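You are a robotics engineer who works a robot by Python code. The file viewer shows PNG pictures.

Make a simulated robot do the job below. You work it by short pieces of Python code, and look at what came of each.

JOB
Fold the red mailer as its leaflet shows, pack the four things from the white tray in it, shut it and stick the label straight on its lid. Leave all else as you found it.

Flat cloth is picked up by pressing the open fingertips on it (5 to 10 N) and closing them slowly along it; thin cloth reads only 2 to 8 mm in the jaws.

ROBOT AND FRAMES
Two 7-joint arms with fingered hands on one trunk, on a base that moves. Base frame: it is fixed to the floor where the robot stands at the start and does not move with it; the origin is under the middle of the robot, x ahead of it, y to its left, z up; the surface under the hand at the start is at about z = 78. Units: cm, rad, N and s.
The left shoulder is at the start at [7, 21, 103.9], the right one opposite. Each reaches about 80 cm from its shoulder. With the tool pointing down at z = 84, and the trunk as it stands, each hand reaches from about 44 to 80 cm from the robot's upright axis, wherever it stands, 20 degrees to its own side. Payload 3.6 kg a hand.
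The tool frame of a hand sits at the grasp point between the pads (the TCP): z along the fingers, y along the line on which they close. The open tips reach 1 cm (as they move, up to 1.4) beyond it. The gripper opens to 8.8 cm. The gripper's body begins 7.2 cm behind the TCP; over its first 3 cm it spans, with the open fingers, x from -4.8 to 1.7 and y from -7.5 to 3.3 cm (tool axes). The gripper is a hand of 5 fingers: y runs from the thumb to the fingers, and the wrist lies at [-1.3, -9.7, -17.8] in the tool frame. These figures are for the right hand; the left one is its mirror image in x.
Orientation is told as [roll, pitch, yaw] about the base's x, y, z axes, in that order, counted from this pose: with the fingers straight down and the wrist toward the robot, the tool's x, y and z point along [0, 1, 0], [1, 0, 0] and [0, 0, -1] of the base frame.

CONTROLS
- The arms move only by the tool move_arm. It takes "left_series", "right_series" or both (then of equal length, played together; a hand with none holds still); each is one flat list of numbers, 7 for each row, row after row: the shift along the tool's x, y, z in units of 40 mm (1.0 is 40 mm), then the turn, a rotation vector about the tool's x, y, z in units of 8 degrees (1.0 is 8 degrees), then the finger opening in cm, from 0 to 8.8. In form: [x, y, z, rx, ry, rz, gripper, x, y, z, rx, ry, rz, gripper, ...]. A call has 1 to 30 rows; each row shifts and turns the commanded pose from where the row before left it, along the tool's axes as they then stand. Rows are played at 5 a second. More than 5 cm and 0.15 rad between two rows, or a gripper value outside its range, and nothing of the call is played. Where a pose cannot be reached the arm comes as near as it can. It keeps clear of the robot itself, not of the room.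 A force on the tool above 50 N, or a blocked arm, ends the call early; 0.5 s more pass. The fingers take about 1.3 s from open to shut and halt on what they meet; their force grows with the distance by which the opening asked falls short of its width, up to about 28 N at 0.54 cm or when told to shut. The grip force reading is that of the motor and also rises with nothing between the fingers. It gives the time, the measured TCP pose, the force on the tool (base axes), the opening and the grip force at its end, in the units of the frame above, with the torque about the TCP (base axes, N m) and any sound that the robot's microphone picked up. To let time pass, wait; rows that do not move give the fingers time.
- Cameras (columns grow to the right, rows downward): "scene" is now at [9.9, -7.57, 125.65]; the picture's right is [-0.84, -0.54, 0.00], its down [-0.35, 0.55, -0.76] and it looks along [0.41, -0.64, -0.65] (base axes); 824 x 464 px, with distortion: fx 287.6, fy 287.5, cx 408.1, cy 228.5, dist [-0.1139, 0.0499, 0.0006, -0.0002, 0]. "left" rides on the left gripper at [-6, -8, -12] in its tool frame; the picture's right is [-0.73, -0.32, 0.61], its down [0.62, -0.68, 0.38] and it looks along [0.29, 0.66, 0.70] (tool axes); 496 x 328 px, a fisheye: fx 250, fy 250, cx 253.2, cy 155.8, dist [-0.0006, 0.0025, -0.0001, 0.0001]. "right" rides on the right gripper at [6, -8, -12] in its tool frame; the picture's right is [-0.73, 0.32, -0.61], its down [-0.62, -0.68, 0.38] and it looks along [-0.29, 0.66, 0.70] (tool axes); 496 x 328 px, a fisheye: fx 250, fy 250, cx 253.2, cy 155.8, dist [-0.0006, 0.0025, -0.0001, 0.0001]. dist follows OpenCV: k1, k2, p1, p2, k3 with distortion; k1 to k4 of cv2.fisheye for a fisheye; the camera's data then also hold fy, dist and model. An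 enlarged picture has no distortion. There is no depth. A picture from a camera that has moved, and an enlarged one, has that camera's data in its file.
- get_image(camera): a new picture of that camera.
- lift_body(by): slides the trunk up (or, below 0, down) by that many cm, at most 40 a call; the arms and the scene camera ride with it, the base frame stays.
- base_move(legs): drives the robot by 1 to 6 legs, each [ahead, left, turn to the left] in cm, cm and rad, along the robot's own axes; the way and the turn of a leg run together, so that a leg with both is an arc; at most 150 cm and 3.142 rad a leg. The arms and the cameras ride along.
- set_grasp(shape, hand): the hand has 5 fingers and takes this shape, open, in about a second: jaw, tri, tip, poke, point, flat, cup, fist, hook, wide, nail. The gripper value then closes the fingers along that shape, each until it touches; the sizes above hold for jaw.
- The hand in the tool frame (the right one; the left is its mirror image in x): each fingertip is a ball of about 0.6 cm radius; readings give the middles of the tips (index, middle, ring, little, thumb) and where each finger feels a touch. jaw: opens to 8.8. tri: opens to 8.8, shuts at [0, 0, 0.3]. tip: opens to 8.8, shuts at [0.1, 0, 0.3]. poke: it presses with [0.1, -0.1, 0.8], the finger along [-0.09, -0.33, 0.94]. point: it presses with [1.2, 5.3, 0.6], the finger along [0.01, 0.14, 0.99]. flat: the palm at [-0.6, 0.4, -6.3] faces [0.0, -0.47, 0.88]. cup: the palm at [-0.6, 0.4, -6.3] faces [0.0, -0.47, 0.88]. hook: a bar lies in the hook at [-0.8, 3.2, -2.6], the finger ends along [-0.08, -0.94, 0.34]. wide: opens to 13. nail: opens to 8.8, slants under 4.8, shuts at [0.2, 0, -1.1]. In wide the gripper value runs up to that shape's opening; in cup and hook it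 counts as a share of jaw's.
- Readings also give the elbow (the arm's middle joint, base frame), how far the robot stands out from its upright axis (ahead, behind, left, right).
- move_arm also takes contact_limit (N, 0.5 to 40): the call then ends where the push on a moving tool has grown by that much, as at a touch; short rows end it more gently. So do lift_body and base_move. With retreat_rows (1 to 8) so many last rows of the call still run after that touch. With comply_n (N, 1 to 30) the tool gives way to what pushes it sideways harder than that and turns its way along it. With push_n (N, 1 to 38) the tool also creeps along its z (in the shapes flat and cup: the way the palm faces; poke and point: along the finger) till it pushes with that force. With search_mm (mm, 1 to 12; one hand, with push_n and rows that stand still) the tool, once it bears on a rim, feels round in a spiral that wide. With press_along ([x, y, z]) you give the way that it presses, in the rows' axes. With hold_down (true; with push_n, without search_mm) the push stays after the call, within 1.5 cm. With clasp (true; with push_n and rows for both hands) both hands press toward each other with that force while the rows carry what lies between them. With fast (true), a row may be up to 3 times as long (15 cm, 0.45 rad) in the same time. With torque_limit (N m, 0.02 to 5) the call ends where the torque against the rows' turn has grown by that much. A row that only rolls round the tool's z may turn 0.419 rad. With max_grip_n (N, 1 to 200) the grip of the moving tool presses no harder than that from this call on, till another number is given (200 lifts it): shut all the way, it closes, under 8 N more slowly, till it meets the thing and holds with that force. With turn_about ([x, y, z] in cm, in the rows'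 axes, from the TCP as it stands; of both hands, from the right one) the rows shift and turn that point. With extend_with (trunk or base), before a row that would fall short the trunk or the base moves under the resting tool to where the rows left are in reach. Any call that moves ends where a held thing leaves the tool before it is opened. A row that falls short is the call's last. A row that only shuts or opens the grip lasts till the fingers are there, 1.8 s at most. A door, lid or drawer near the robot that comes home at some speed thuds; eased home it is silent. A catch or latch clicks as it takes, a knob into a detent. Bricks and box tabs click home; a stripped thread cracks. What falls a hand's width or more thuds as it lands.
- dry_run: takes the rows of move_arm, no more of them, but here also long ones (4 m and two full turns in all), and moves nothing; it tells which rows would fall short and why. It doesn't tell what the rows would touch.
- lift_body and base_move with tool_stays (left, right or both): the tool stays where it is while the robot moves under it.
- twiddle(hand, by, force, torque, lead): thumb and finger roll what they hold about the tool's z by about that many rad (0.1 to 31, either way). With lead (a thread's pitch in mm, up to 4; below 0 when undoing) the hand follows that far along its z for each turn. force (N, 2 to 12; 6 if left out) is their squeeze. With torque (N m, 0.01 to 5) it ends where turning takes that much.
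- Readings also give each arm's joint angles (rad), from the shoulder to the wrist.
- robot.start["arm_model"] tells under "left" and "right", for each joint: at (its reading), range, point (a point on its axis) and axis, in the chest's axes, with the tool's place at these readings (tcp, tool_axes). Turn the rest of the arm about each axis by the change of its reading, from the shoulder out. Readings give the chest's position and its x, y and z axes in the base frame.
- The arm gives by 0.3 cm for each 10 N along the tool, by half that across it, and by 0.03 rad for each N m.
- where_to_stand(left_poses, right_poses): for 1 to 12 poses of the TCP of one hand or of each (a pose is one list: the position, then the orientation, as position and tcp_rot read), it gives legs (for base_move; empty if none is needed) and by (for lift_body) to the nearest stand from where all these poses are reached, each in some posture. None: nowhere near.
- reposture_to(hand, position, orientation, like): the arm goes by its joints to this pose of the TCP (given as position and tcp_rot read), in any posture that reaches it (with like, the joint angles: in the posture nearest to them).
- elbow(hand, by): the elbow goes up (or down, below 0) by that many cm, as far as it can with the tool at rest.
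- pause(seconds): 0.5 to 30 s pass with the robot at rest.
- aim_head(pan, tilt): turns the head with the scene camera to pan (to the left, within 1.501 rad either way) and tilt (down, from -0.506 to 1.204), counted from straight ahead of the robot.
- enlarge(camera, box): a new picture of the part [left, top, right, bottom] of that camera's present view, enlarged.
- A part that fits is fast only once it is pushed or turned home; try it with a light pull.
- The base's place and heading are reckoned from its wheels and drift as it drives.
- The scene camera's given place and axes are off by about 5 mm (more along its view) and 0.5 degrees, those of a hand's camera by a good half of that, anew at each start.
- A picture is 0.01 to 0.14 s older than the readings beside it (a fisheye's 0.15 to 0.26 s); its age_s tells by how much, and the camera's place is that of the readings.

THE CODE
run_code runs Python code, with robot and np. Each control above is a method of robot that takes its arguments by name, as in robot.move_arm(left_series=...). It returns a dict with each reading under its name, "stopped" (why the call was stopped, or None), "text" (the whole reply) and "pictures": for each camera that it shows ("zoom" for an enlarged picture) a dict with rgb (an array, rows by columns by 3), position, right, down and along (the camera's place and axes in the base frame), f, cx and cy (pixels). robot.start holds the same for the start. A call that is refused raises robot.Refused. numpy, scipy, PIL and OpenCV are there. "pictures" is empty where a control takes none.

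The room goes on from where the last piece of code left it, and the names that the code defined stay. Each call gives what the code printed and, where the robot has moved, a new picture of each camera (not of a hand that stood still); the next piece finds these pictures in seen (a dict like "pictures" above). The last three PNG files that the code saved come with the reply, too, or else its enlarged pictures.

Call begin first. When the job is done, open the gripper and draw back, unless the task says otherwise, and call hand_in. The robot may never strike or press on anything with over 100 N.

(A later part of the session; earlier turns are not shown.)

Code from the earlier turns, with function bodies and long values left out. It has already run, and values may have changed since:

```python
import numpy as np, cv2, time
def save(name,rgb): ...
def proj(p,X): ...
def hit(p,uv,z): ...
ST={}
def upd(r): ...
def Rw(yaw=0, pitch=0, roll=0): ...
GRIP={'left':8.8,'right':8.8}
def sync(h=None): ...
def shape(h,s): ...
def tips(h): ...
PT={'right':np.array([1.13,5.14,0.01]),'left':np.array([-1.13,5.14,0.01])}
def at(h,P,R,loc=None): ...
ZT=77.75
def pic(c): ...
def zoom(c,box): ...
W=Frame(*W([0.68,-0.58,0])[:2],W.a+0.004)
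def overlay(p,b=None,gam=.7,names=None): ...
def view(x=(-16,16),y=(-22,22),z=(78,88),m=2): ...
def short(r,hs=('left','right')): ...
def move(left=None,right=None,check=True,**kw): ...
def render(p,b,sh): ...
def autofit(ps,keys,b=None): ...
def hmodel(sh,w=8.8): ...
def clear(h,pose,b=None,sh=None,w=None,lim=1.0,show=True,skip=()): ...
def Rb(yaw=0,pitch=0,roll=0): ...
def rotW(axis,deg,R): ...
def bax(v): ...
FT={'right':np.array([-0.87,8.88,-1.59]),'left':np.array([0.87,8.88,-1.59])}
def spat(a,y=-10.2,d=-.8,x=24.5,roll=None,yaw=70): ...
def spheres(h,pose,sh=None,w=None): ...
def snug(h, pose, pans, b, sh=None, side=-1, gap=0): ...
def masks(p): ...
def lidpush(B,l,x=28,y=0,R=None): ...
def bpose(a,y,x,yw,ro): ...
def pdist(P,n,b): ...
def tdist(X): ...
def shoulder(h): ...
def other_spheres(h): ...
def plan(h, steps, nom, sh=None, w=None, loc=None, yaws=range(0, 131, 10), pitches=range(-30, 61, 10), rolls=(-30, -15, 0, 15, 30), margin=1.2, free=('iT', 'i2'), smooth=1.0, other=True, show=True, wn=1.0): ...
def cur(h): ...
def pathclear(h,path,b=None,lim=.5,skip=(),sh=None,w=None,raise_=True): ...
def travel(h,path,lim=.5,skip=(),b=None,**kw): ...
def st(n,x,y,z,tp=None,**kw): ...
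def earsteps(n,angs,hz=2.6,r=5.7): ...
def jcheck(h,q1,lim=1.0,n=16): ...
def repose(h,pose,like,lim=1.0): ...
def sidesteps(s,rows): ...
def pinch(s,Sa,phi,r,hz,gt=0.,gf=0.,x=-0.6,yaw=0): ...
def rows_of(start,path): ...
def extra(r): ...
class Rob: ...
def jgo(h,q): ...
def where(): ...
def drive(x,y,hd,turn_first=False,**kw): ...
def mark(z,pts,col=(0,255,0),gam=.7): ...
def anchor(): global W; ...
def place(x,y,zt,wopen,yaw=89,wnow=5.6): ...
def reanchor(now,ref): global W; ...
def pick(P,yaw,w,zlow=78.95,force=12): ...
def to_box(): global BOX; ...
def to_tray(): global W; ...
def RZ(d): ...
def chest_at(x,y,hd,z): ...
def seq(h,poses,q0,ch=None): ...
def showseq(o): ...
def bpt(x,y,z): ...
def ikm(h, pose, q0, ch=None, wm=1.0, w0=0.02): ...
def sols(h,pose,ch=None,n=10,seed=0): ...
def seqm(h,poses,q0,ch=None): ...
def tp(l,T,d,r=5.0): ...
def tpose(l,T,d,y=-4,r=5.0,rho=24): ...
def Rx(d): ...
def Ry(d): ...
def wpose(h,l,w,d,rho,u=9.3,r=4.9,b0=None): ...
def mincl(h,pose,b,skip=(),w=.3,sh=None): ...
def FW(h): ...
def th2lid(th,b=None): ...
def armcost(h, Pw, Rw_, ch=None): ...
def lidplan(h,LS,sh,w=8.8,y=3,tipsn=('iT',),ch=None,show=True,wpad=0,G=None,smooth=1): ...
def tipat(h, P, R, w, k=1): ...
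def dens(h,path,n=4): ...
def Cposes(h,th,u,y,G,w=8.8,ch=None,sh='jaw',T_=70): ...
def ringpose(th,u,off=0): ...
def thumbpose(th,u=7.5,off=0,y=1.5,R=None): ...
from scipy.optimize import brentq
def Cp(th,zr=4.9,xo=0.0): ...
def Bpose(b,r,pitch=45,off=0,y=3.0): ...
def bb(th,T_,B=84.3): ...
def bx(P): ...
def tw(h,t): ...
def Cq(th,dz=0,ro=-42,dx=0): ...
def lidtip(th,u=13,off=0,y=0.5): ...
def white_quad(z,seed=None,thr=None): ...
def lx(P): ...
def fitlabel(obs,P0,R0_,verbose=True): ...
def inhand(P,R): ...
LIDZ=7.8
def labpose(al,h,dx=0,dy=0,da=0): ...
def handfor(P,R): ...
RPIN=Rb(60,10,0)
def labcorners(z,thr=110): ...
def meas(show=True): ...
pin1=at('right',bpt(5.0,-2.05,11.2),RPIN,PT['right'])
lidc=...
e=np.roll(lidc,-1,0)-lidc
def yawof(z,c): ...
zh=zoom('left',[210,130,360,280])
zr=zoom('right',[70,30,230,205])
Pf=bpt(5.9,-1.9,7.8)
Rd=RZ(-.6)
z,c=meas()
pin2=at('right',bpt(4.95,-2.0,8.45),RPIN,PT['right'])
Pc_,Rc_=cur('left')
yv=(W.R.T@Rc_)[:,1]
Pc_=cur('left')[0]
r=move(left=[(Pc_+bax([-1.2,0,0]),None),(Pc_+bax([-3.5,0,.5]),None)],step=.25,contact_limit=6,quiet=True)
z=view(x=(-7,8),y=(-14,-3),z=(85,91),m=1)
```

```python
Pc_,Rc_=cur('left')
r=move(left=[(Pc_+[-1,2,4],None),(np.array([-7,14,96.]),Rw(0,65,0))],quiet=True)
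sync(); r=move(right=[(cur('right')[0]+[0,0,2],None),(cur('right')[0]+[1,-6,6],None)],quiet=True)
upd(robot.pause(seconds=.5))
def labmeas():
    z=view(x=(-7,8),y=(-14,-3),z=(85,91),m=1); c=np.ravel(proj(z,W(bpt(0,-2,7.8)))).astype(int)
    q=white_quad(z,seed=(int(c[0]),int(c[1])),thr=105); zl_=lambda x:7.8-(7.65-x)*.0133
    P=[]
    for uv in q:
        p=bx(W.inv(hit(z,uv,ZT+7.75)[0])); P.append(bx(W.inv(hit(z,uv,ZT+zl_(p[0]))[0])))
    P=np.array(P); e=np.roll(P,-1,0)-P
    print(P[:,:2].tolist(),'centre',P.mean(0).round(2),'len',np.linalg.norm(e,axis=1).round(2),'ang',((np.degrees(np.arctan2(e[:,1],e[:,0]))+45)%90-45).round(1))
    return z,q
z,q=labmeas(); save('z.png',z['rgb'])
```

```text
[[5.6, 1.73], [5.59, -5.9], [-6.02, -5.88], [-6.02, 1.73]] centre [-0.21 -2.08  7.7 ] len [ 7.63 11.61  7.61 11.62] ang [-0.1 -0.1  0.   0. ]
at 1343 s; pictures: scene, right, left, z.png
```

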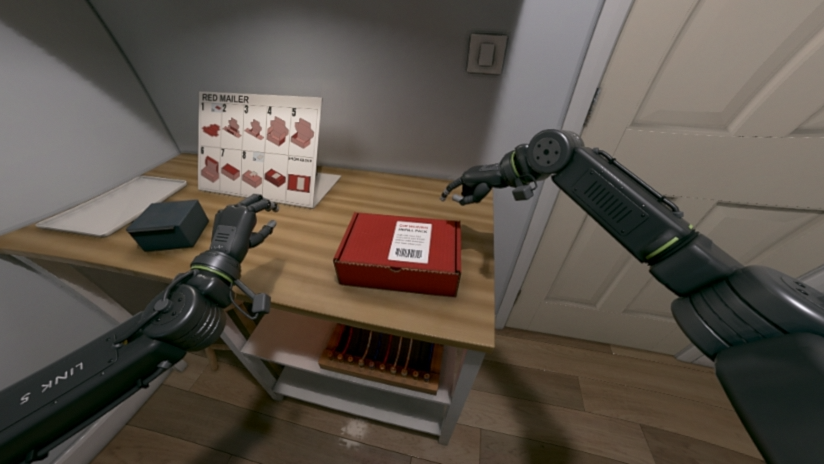

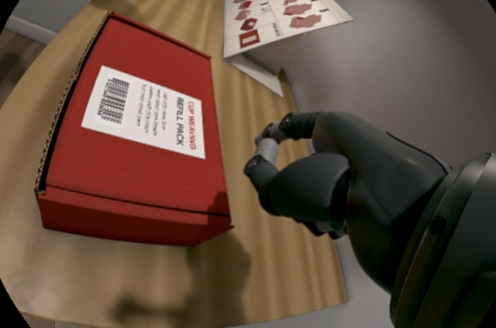

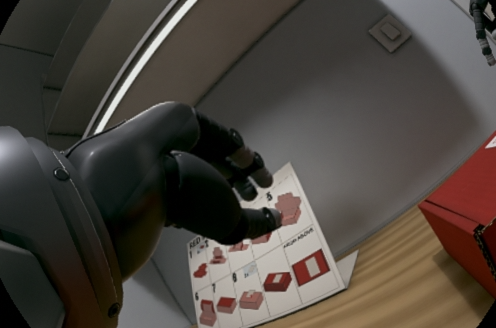

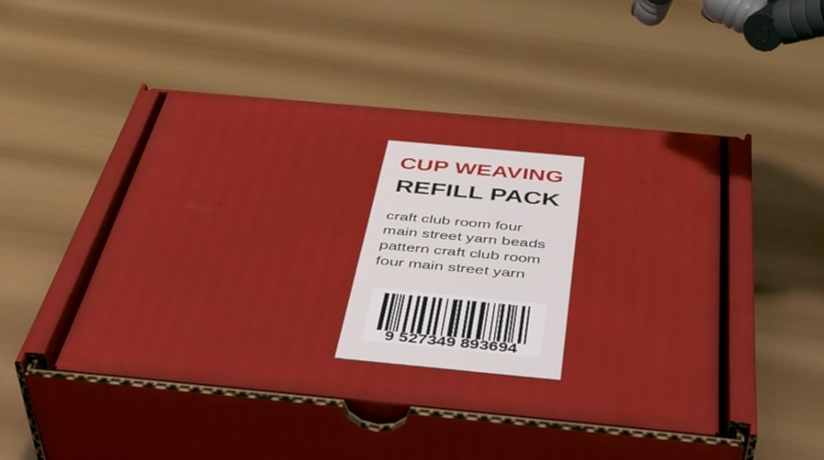

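```python
RP_=Rb(55,2,0)
pts=[(0,0),(2,0),(4.6,0),(4.6,2.8),(1.6,2.8),(-1.6,2.8),(-4.6,2.8),(-4.6,0),(-2,0),(-4.6,-2.8),(-1.6,-2.8),(1.6,-2.8),(4.6,-2.8)]
def lp(a,b_,h): return at('right',bpt(-.2+a,-2.08+b_,8.3+h),RP_,PT['right'])
showseq(seq('right',[lp(0,0,3),lp(4.6,2.8,0),lp(-4.6,2.8,0),lp(-4.6,-2.8,0)],ST['right_joint angles'])); clear('right',lp(0,0,0),lim=1.6)
r=move(right=[lp(0,0,3)],quiet=True)
for a,b_ in pts:
    r=move(right=[lp(a,b_,1.0)],quiet=True)
    r=move(right=[lp(a,b_,-.7)],step=.25,contact_limit=7,quiet=True)
    r=move(right=[(None,None)],hold=6,push_n=9,quiet=True); print((a,b_),FW('right'),bx(tips('right'))[0],r['stopped'] or '')
    sync(); r=move(right=[(cur('right')[0]+[0,0,1.3],None)],quiet=True)
    if (a,b_)==(0,0):
        pass
r=move(right=[(cur('right')[0]+[1,-6,6],None)],quiet=True)
upd(robot.pause(seconds=.5))
z,q=labmeas(); save('z.png',z['rgb']); res=autofit([z],['x','y','a'])
```

```text
[ 1.39  0.43 -1.24  1.57  1.32 -1.14  0.12] e=0.00 m=0.27(6)
    [ 1.37  0.27 -1.26  1.27  1.33 -1.07 -0.03] e=0.00 m=0.34(6)
    [ 1.32  0.42 -1.27  1.75  1.18 -1.14  0.31] e=0.00 m=0.28(6)
    [ 1.29  0.59 -1.24  1.83  1.25 -1.12  0.22] e=0.00 m=0.29(6)
   [('lid', {'iT': 0.0, 'i2': 0.4})]
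R tip=[ 1.93 -9.54 86.  ] F=[-1.2  0.1  2.8] w=0.00 g=0.1 T=[[1.1, 5.35, 0.32], None, None, None, None] |  STOP:stopped in row 7 (right hand): the force on the tool changed by as much as was asked; the  
(0, 0) [-2.4 -1.8  8.5] [ 0.05 -1.9   8.24] 
R tip=[ 3.67 -9.46 86.21] F=[-0.9 -0.9  2.1] w=8.04 g=0.1 T=[[1.07, 5.5, 0.41], None, None, None, None] |  STOP:stopped in row 6 (right hand): the force on the tool changed by as much as was asked; the  
(2, 0) [-0.6 -2.5  7.9] [ 2.01 -1.95  8.29] 
R tip=[ 6.48 -9.33 86.15] F=[ 1.  -0.1  2.5] w=0.00 g=0.1 T=[[1.14, 5.55, 0.39], None, None, None, None] |  STOP:stopped in row 6 (right hand): the force on the tool changed by as much as was asked; the  
(4.6, 0) [ 0.5 -1.9  8.5] [ 4.51 -1.82  8.31] 
R tip=[ 6.11 -6.38 86.21] F=[-0.4 -1.6  2.4] w=8.08 g=0.1 T=[[1.12, 5.52, 0.45], None, None, None, None] |  STOP:stopped in row 5 (right hand): the force on the tool changed by as much as was asked; the  
(4.6, 2.8) [-1.6 -3.6  9.6] [4.43 0.96 8.56] 
R tip=[ 3.48 -6.6  86.13] F=[ 0.5 -0.1  2.6] w=0.00 g=0.0 T=[[1.03, 5.41, 0.31], None, None, None, None] |  STOP:stopped in row 6 (right hand): the force on the tool changed by as much as was asked; the  
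(1.6, 2.8) [-0.3 -1.9  9.3] [1.47 1.04 8.34] 
R tip=[ 3.000e-02 -6.720e+00  8.611e+01] F=[0.6 0.7 2. ] w=8.05 g=0.0 T=[[1.09, 5.43, 0.45], None, None, None, None] |  STOP:stopped in row 6 (right hand): the force on the tool changed by as much as was asked; the  
(-1.6, 2.8) [-2.  -1.8  8.2] [-1.72  0.97  8.3 ] 
R tip=[-2.93 -6.68 85.94] F=[-0.3  0.2  1.6] w=8.07 g=0.1 T=[[1.13, 5.43, 0.38], None, None, None, None] |  STOP:stopped in row 6 (right hand): the force on the tool changed by as much as was asked; the  
(-4.6, 2.8) [-0.2 -2.   7.3] [-4.61  0.94  8.08] 
R tip=[-2.88 -9.74 85.93] F=[-0.9 -0.3  1.3] w=0.01 g=0.1 T=[[1.1, 5.34, 0.38], None, None, None, None] |  STOP:stopped in row 7 (right hand): the force on the tool changed by as much as was asked; the  
(-4.6, 0) [-1.5 -3.5 10.6] [-4.79 -1.83  8.07] 
R tip=[-0.25 -9.45 85.88] F=[ 0.4 -0.6  1.1] w=8.05 g=0.0 T=[[1.25, 5.39, 0.42], None, None, None, None] |  STOP:stopped in row 6 (right hand): the force on the tool changed by as much as was asked; the  
(-2, 0) [-0.2 -2.4  9.7] [-2.21 -1.94  8.29] 
R tip=[ -2.74 -12.42  86.14] F=[-0.5 -1.   3.4] w=0.00 g=0.1 T=[[1.1, 5.49, 0.41], None, None, None, None] |  STOP:stopped in row 7 (right hand): the force on the tool changed by as much as was asked; the  
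(-4.6, -2.8) [-1.4 -2.6  8.8] [-4.68 -4.88  8.08] 
R tip=[  0.2  -12.12  85.94] F=[ 0.4 -0.7  2.7] w=8.08 g=0.1 T=[[1.1, 5.46, 0.41], None, None, None, None] |  STOP:stopped in row 6 (right hand): the force on the tool changed by as much as was asked; the  
(-1.6, -2.8) [ 0.3 -2.6  7.2] [-1.72 -4.6   8.18] 
R tip=[  3.28 -12.11  86.18] F=[-0.1 -1.1  1.7] w=0.00 g=0.0 T=[[1.06, 5.38, 0.41], None, None, None, None] |  STOP:stopped in row 6 (right hand): the force on the tool changed by as much as was asked; the  
(1.6, -2.8) [-0.8 -1.7  7.2] [ 1.34 -4.53  8.3 ] 
R tip=[  6.32 -12.18  86.09] F=[-1.1 -0.5  1.9] w=8.06 g=0.0 T=[[1.12, 5.37, 0.35], None, None, None, None] |  STOP:stopped in row 5 (right hand): the force on the tool changed by as much as was asked; the  
(4.6, -2.8) [-0.8 -2.8  8.3] [ 4.61 -4.74  8.39] 
[[5.6, 1.76], [5.6, -5.87], [-6.01, -5.86], [-6.0, 1.76]] centre [-0.2  -2.05  7.7 ] len [ 7.63 11.61  7.62 11.6 ] ang [ 0.  -0.  -0.1  0. ]
fit {'x': 1.86, 'y': -7.6, 'a': 0.88} 52786
at 1413 s; pictures: scene, right, z.png
```

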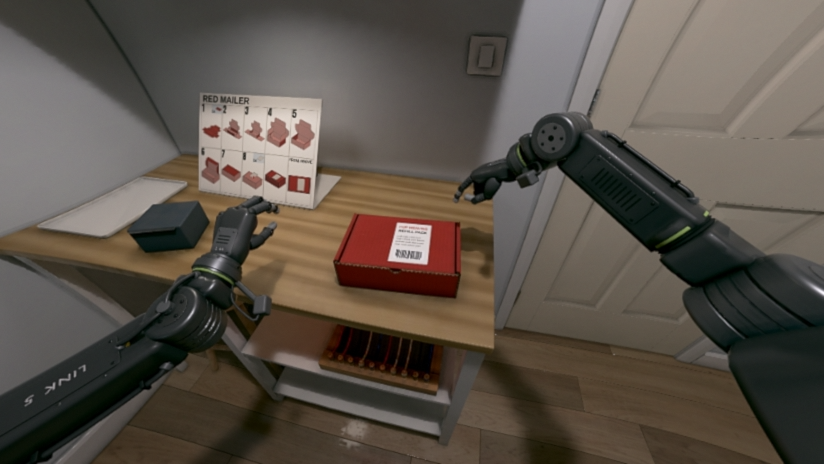

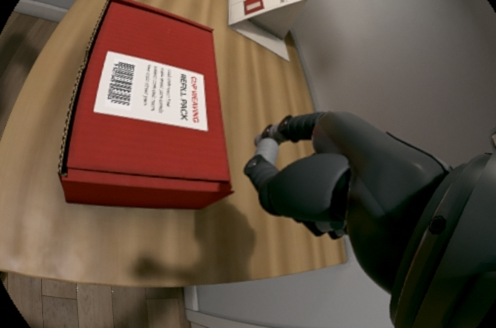

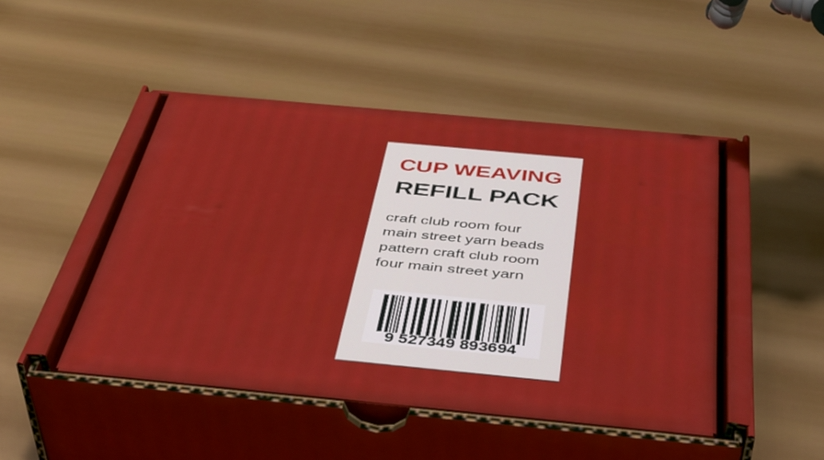

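```python
shape('right','flat')
RF_=Rb(55,12,0)
def fp(a,b_,h): return at('right',bpt(-.2+a,-2.08+b_,8.3+h),RF_,FT['right'])
clear('right',fp(0,0,0),lim=1.2); showseq(seq('right',[fp(0,0,3),fp(0,0,0)],ST['right_joint angles']))
r=travel('right',[fp(0,0,4),fp(0,0,1.2)],lim=.5,quiet=True)
r=move(right=[fp(0,0,-.6)],step=.25,contact_limit=3.5,quiet=True)
r=move(right=[(None,None)],hold=6,push_n=3,quiet=True); short(r,('right',)); sync()
za=view(x=(-7,8),y=(-14,-3),z=(85,91),m=1)
for i in range(3):
    r=move(right=[(cur('right')[0]+bax([.2,0,0]),None)],hold=3,quiet=True); print(FW('right'),np.round(np.array(ST['right_mean force'])@W.R,1),bx(tips('right'))[1])
r=move(right=[(cur('right')[0]+[0,0,2],None),(cur('right')[0]+[1,-8,7],None)],quiet=True)
upd(robot.pause(seconds=.5))
z,q=labmeas(); save('z.png',z['rgb']); save('o.png',overlay(z,names=['lid','F']))
```

```text
[('lid', {'iT': -0.1, 'mT': 0.0, 'rT': 0.3})]
    [ 1.15  0.6  -1.14  1.86  1.13 -0.98  0.19] e=0.00 m=0.43(6)
    [ 1.1   0.6  -1.17  1.84  1.09 -0.93  0.17] e=0.00 m=0.49(6)
R tip=[-0.53 -9.38 86.39] F=[ 0.  -0.2  0.4] w=8.06 g=0.1 |  STOP:stopped in row 7 (right hand): the force on the tool changed by as much as was asked; the  
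R tip=[-0.51 -9.36 86.15] F=[0.  0.8 2.2] w=8.06 g=0.1 T=[None, [-0.89, 9.02, -1.4], [-2.72, 8.21, -1.57], None, None] |   
[-0.7 -0.4  2.6] [-1.2  0.3  2.9] [-0.17 -1.89  8.2 ]
[-2.8 -0.7  3.9] [-2.2  0.   4.1] [-0.26 -1.93  8.28]
[-1.8  0.4  3.8] [-1.5  0.8  4.2] [ 0.18 -2.03  8.26]
[[5.64, 1.76], [5.63, -5.87], [-5.97, -5.86], [-5.98, 1.75]] centre [-0.17 -2.06  7.7 ] len [ 7.63 11.6   7.61 11.62] ang [-0.1 -0.   0.1  0. ]
at 1425 s; pictures: scene, right, z.png, o.png
```

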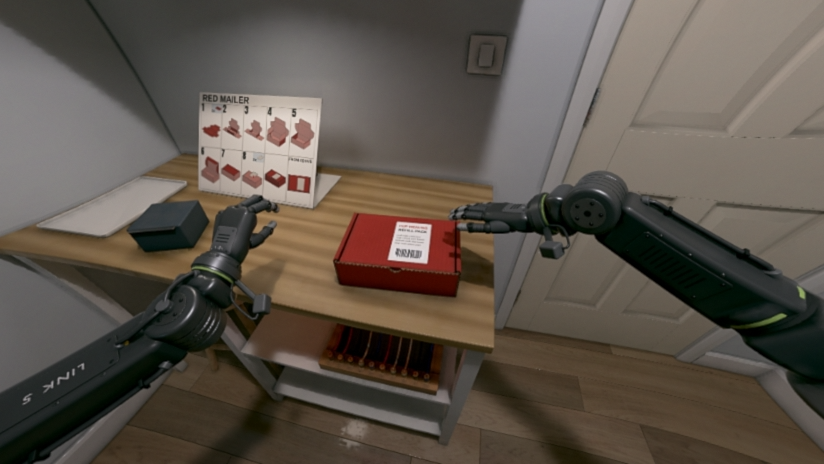

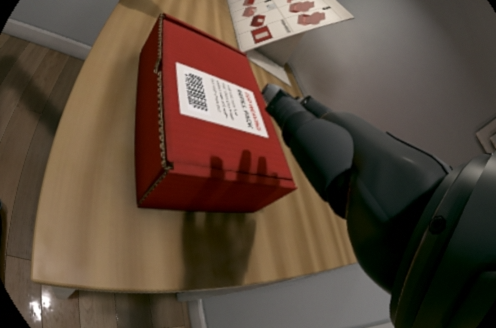

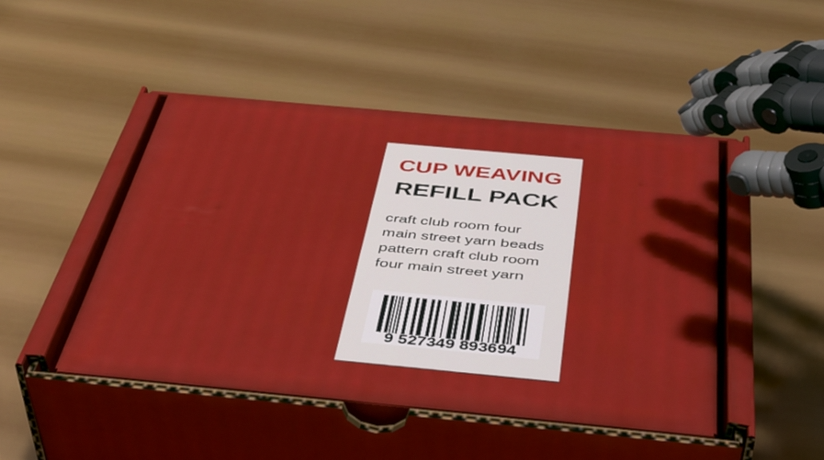

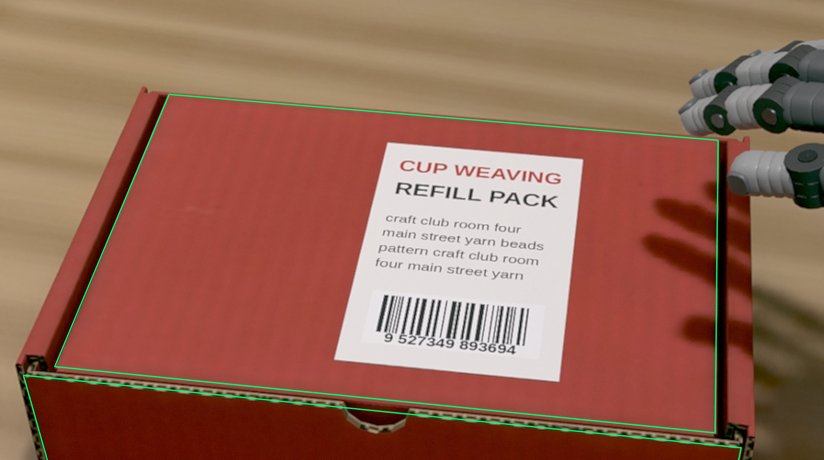

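```python
r=travel('right',[fp(0,0,4),fp(0,0,1.0)],lim=.5,quiet=True)
r=move(right=[fp(0,0,-.6)],step=.25,contact_limit=5,quiet=True)
r=move(right=[(None,None)],hold=15,push_n=13,quiet=True); short(r,('right',)); sync()
r=move(right=[(cur('right')[0]+[0,0,2.5],None)],step=.7,quiet=True)
r=travel('right',[(np.array([-3,-24,99.]),Rb(45,20,0))],lim=1,quiet=True)
shape('right','jaw'); GRIP['right']=8.8; shape('left','jaw'); GRIP['left']=8.8
r=move(left=[(None,None,8.8)],right=[(None,None,8.8)],hold=4,max_grip_n=200,quiet=True)
r=upd(robot.lift_body(by=10)); sync()
drive(-72,-16,0)
upd(robot.aim_head(pan=0.25,tilt=0.7))
r=upd(robot.pause(seconds=20))
print(cur('left')[0],cur('right')[0],ST['left_width'],ST['right_width'])
p=pic('scene'); save('s.png',p['rgb'])
z=view(x=(-9,10),y=(-21,6),z=(78,88),m=1); save('z.png',z['rgb'])
s0=robot.start['pictures']['scene']; save('start.png',s0['rgb'])
```

```text
R tip=[-0.69 -9.3  86.06] F=[ 1.3 -0.2  3.4] w=0.02 g=0.1 T=[[1.09, 8.07, -1.46], [-0.99, 8.99, -1.42], [-2.66, 8.08, -1.66], None, None] |  STOP:stopped in row 7 (right hand): the force on the tool changed by as much as was asked; the  
R tip=[-0.69 -9.42 85.89] F=[ 4.1  4.2 14.3] w=0.02 g=0.0 T=[[1.04, 7.96, -1.64], [-0.94, 8.89, -1.32], [-2.76, 8.11, -1.57], None, None] |   
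OFF right 0.72 0.031
at [-72. -16.  -1.] 
[-21.85897786  13.88122532 105.61      ] [-18.29158061 -23.81266911 108.99      ] 7.9 8.01
at 1465 s; pictures: scene, right, left, s.png, z.png, start.png
```

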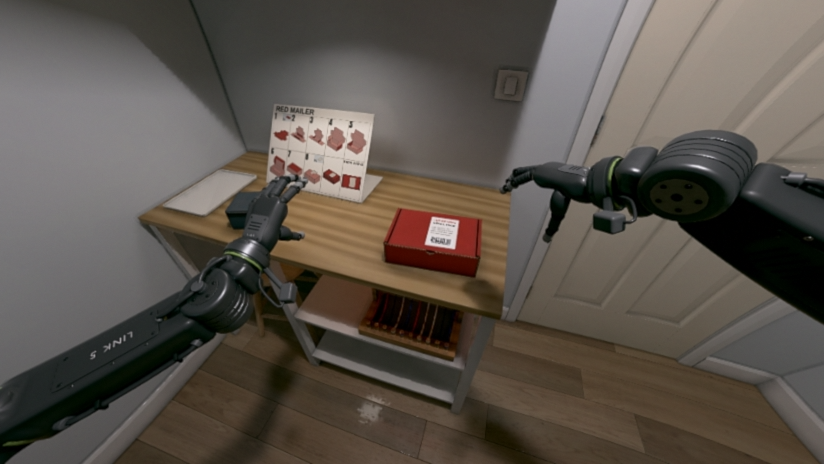

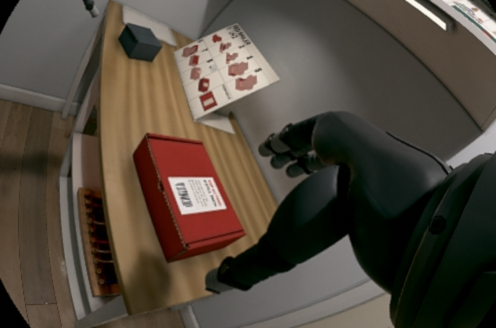

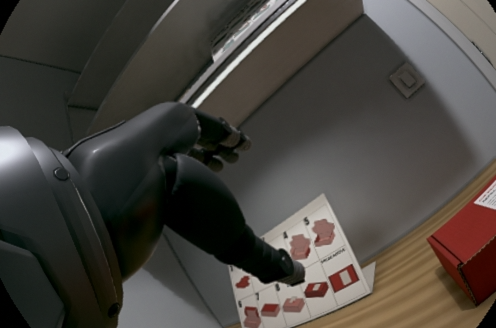

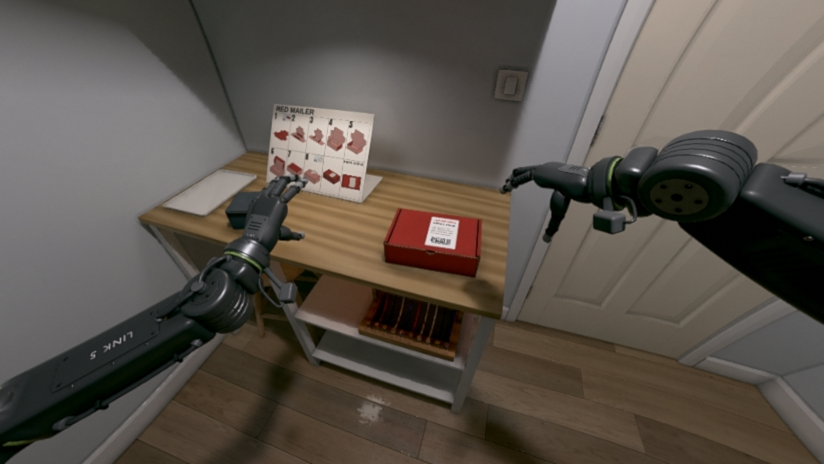

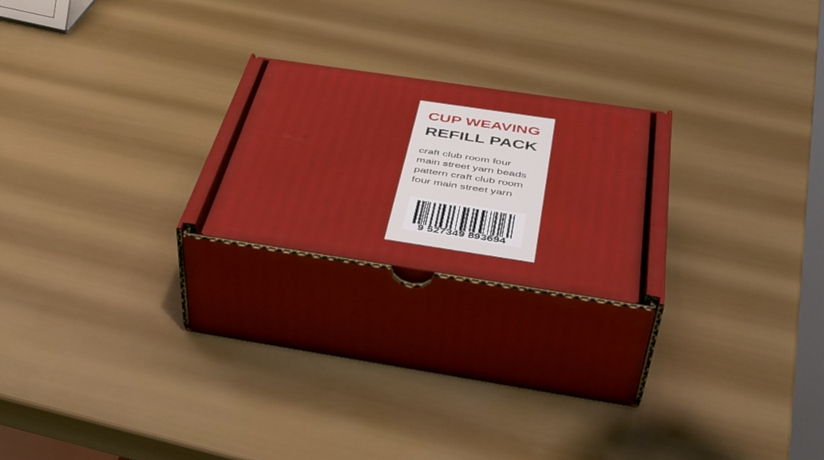

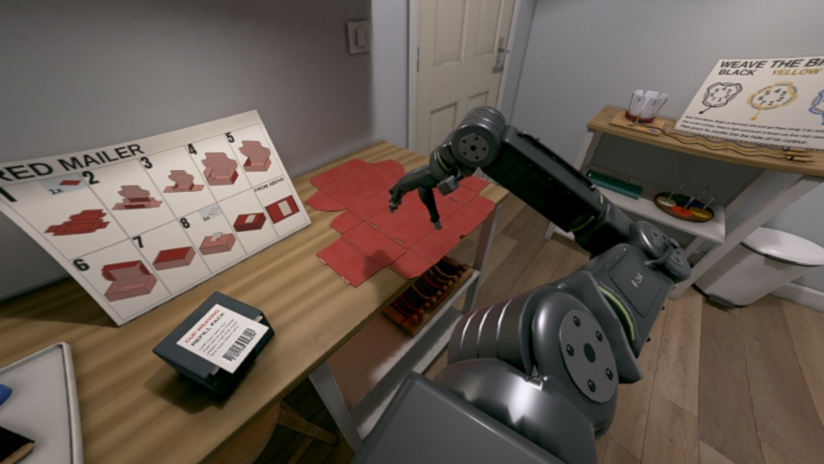

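Request:
hand_in()

```text
Handed in.
```

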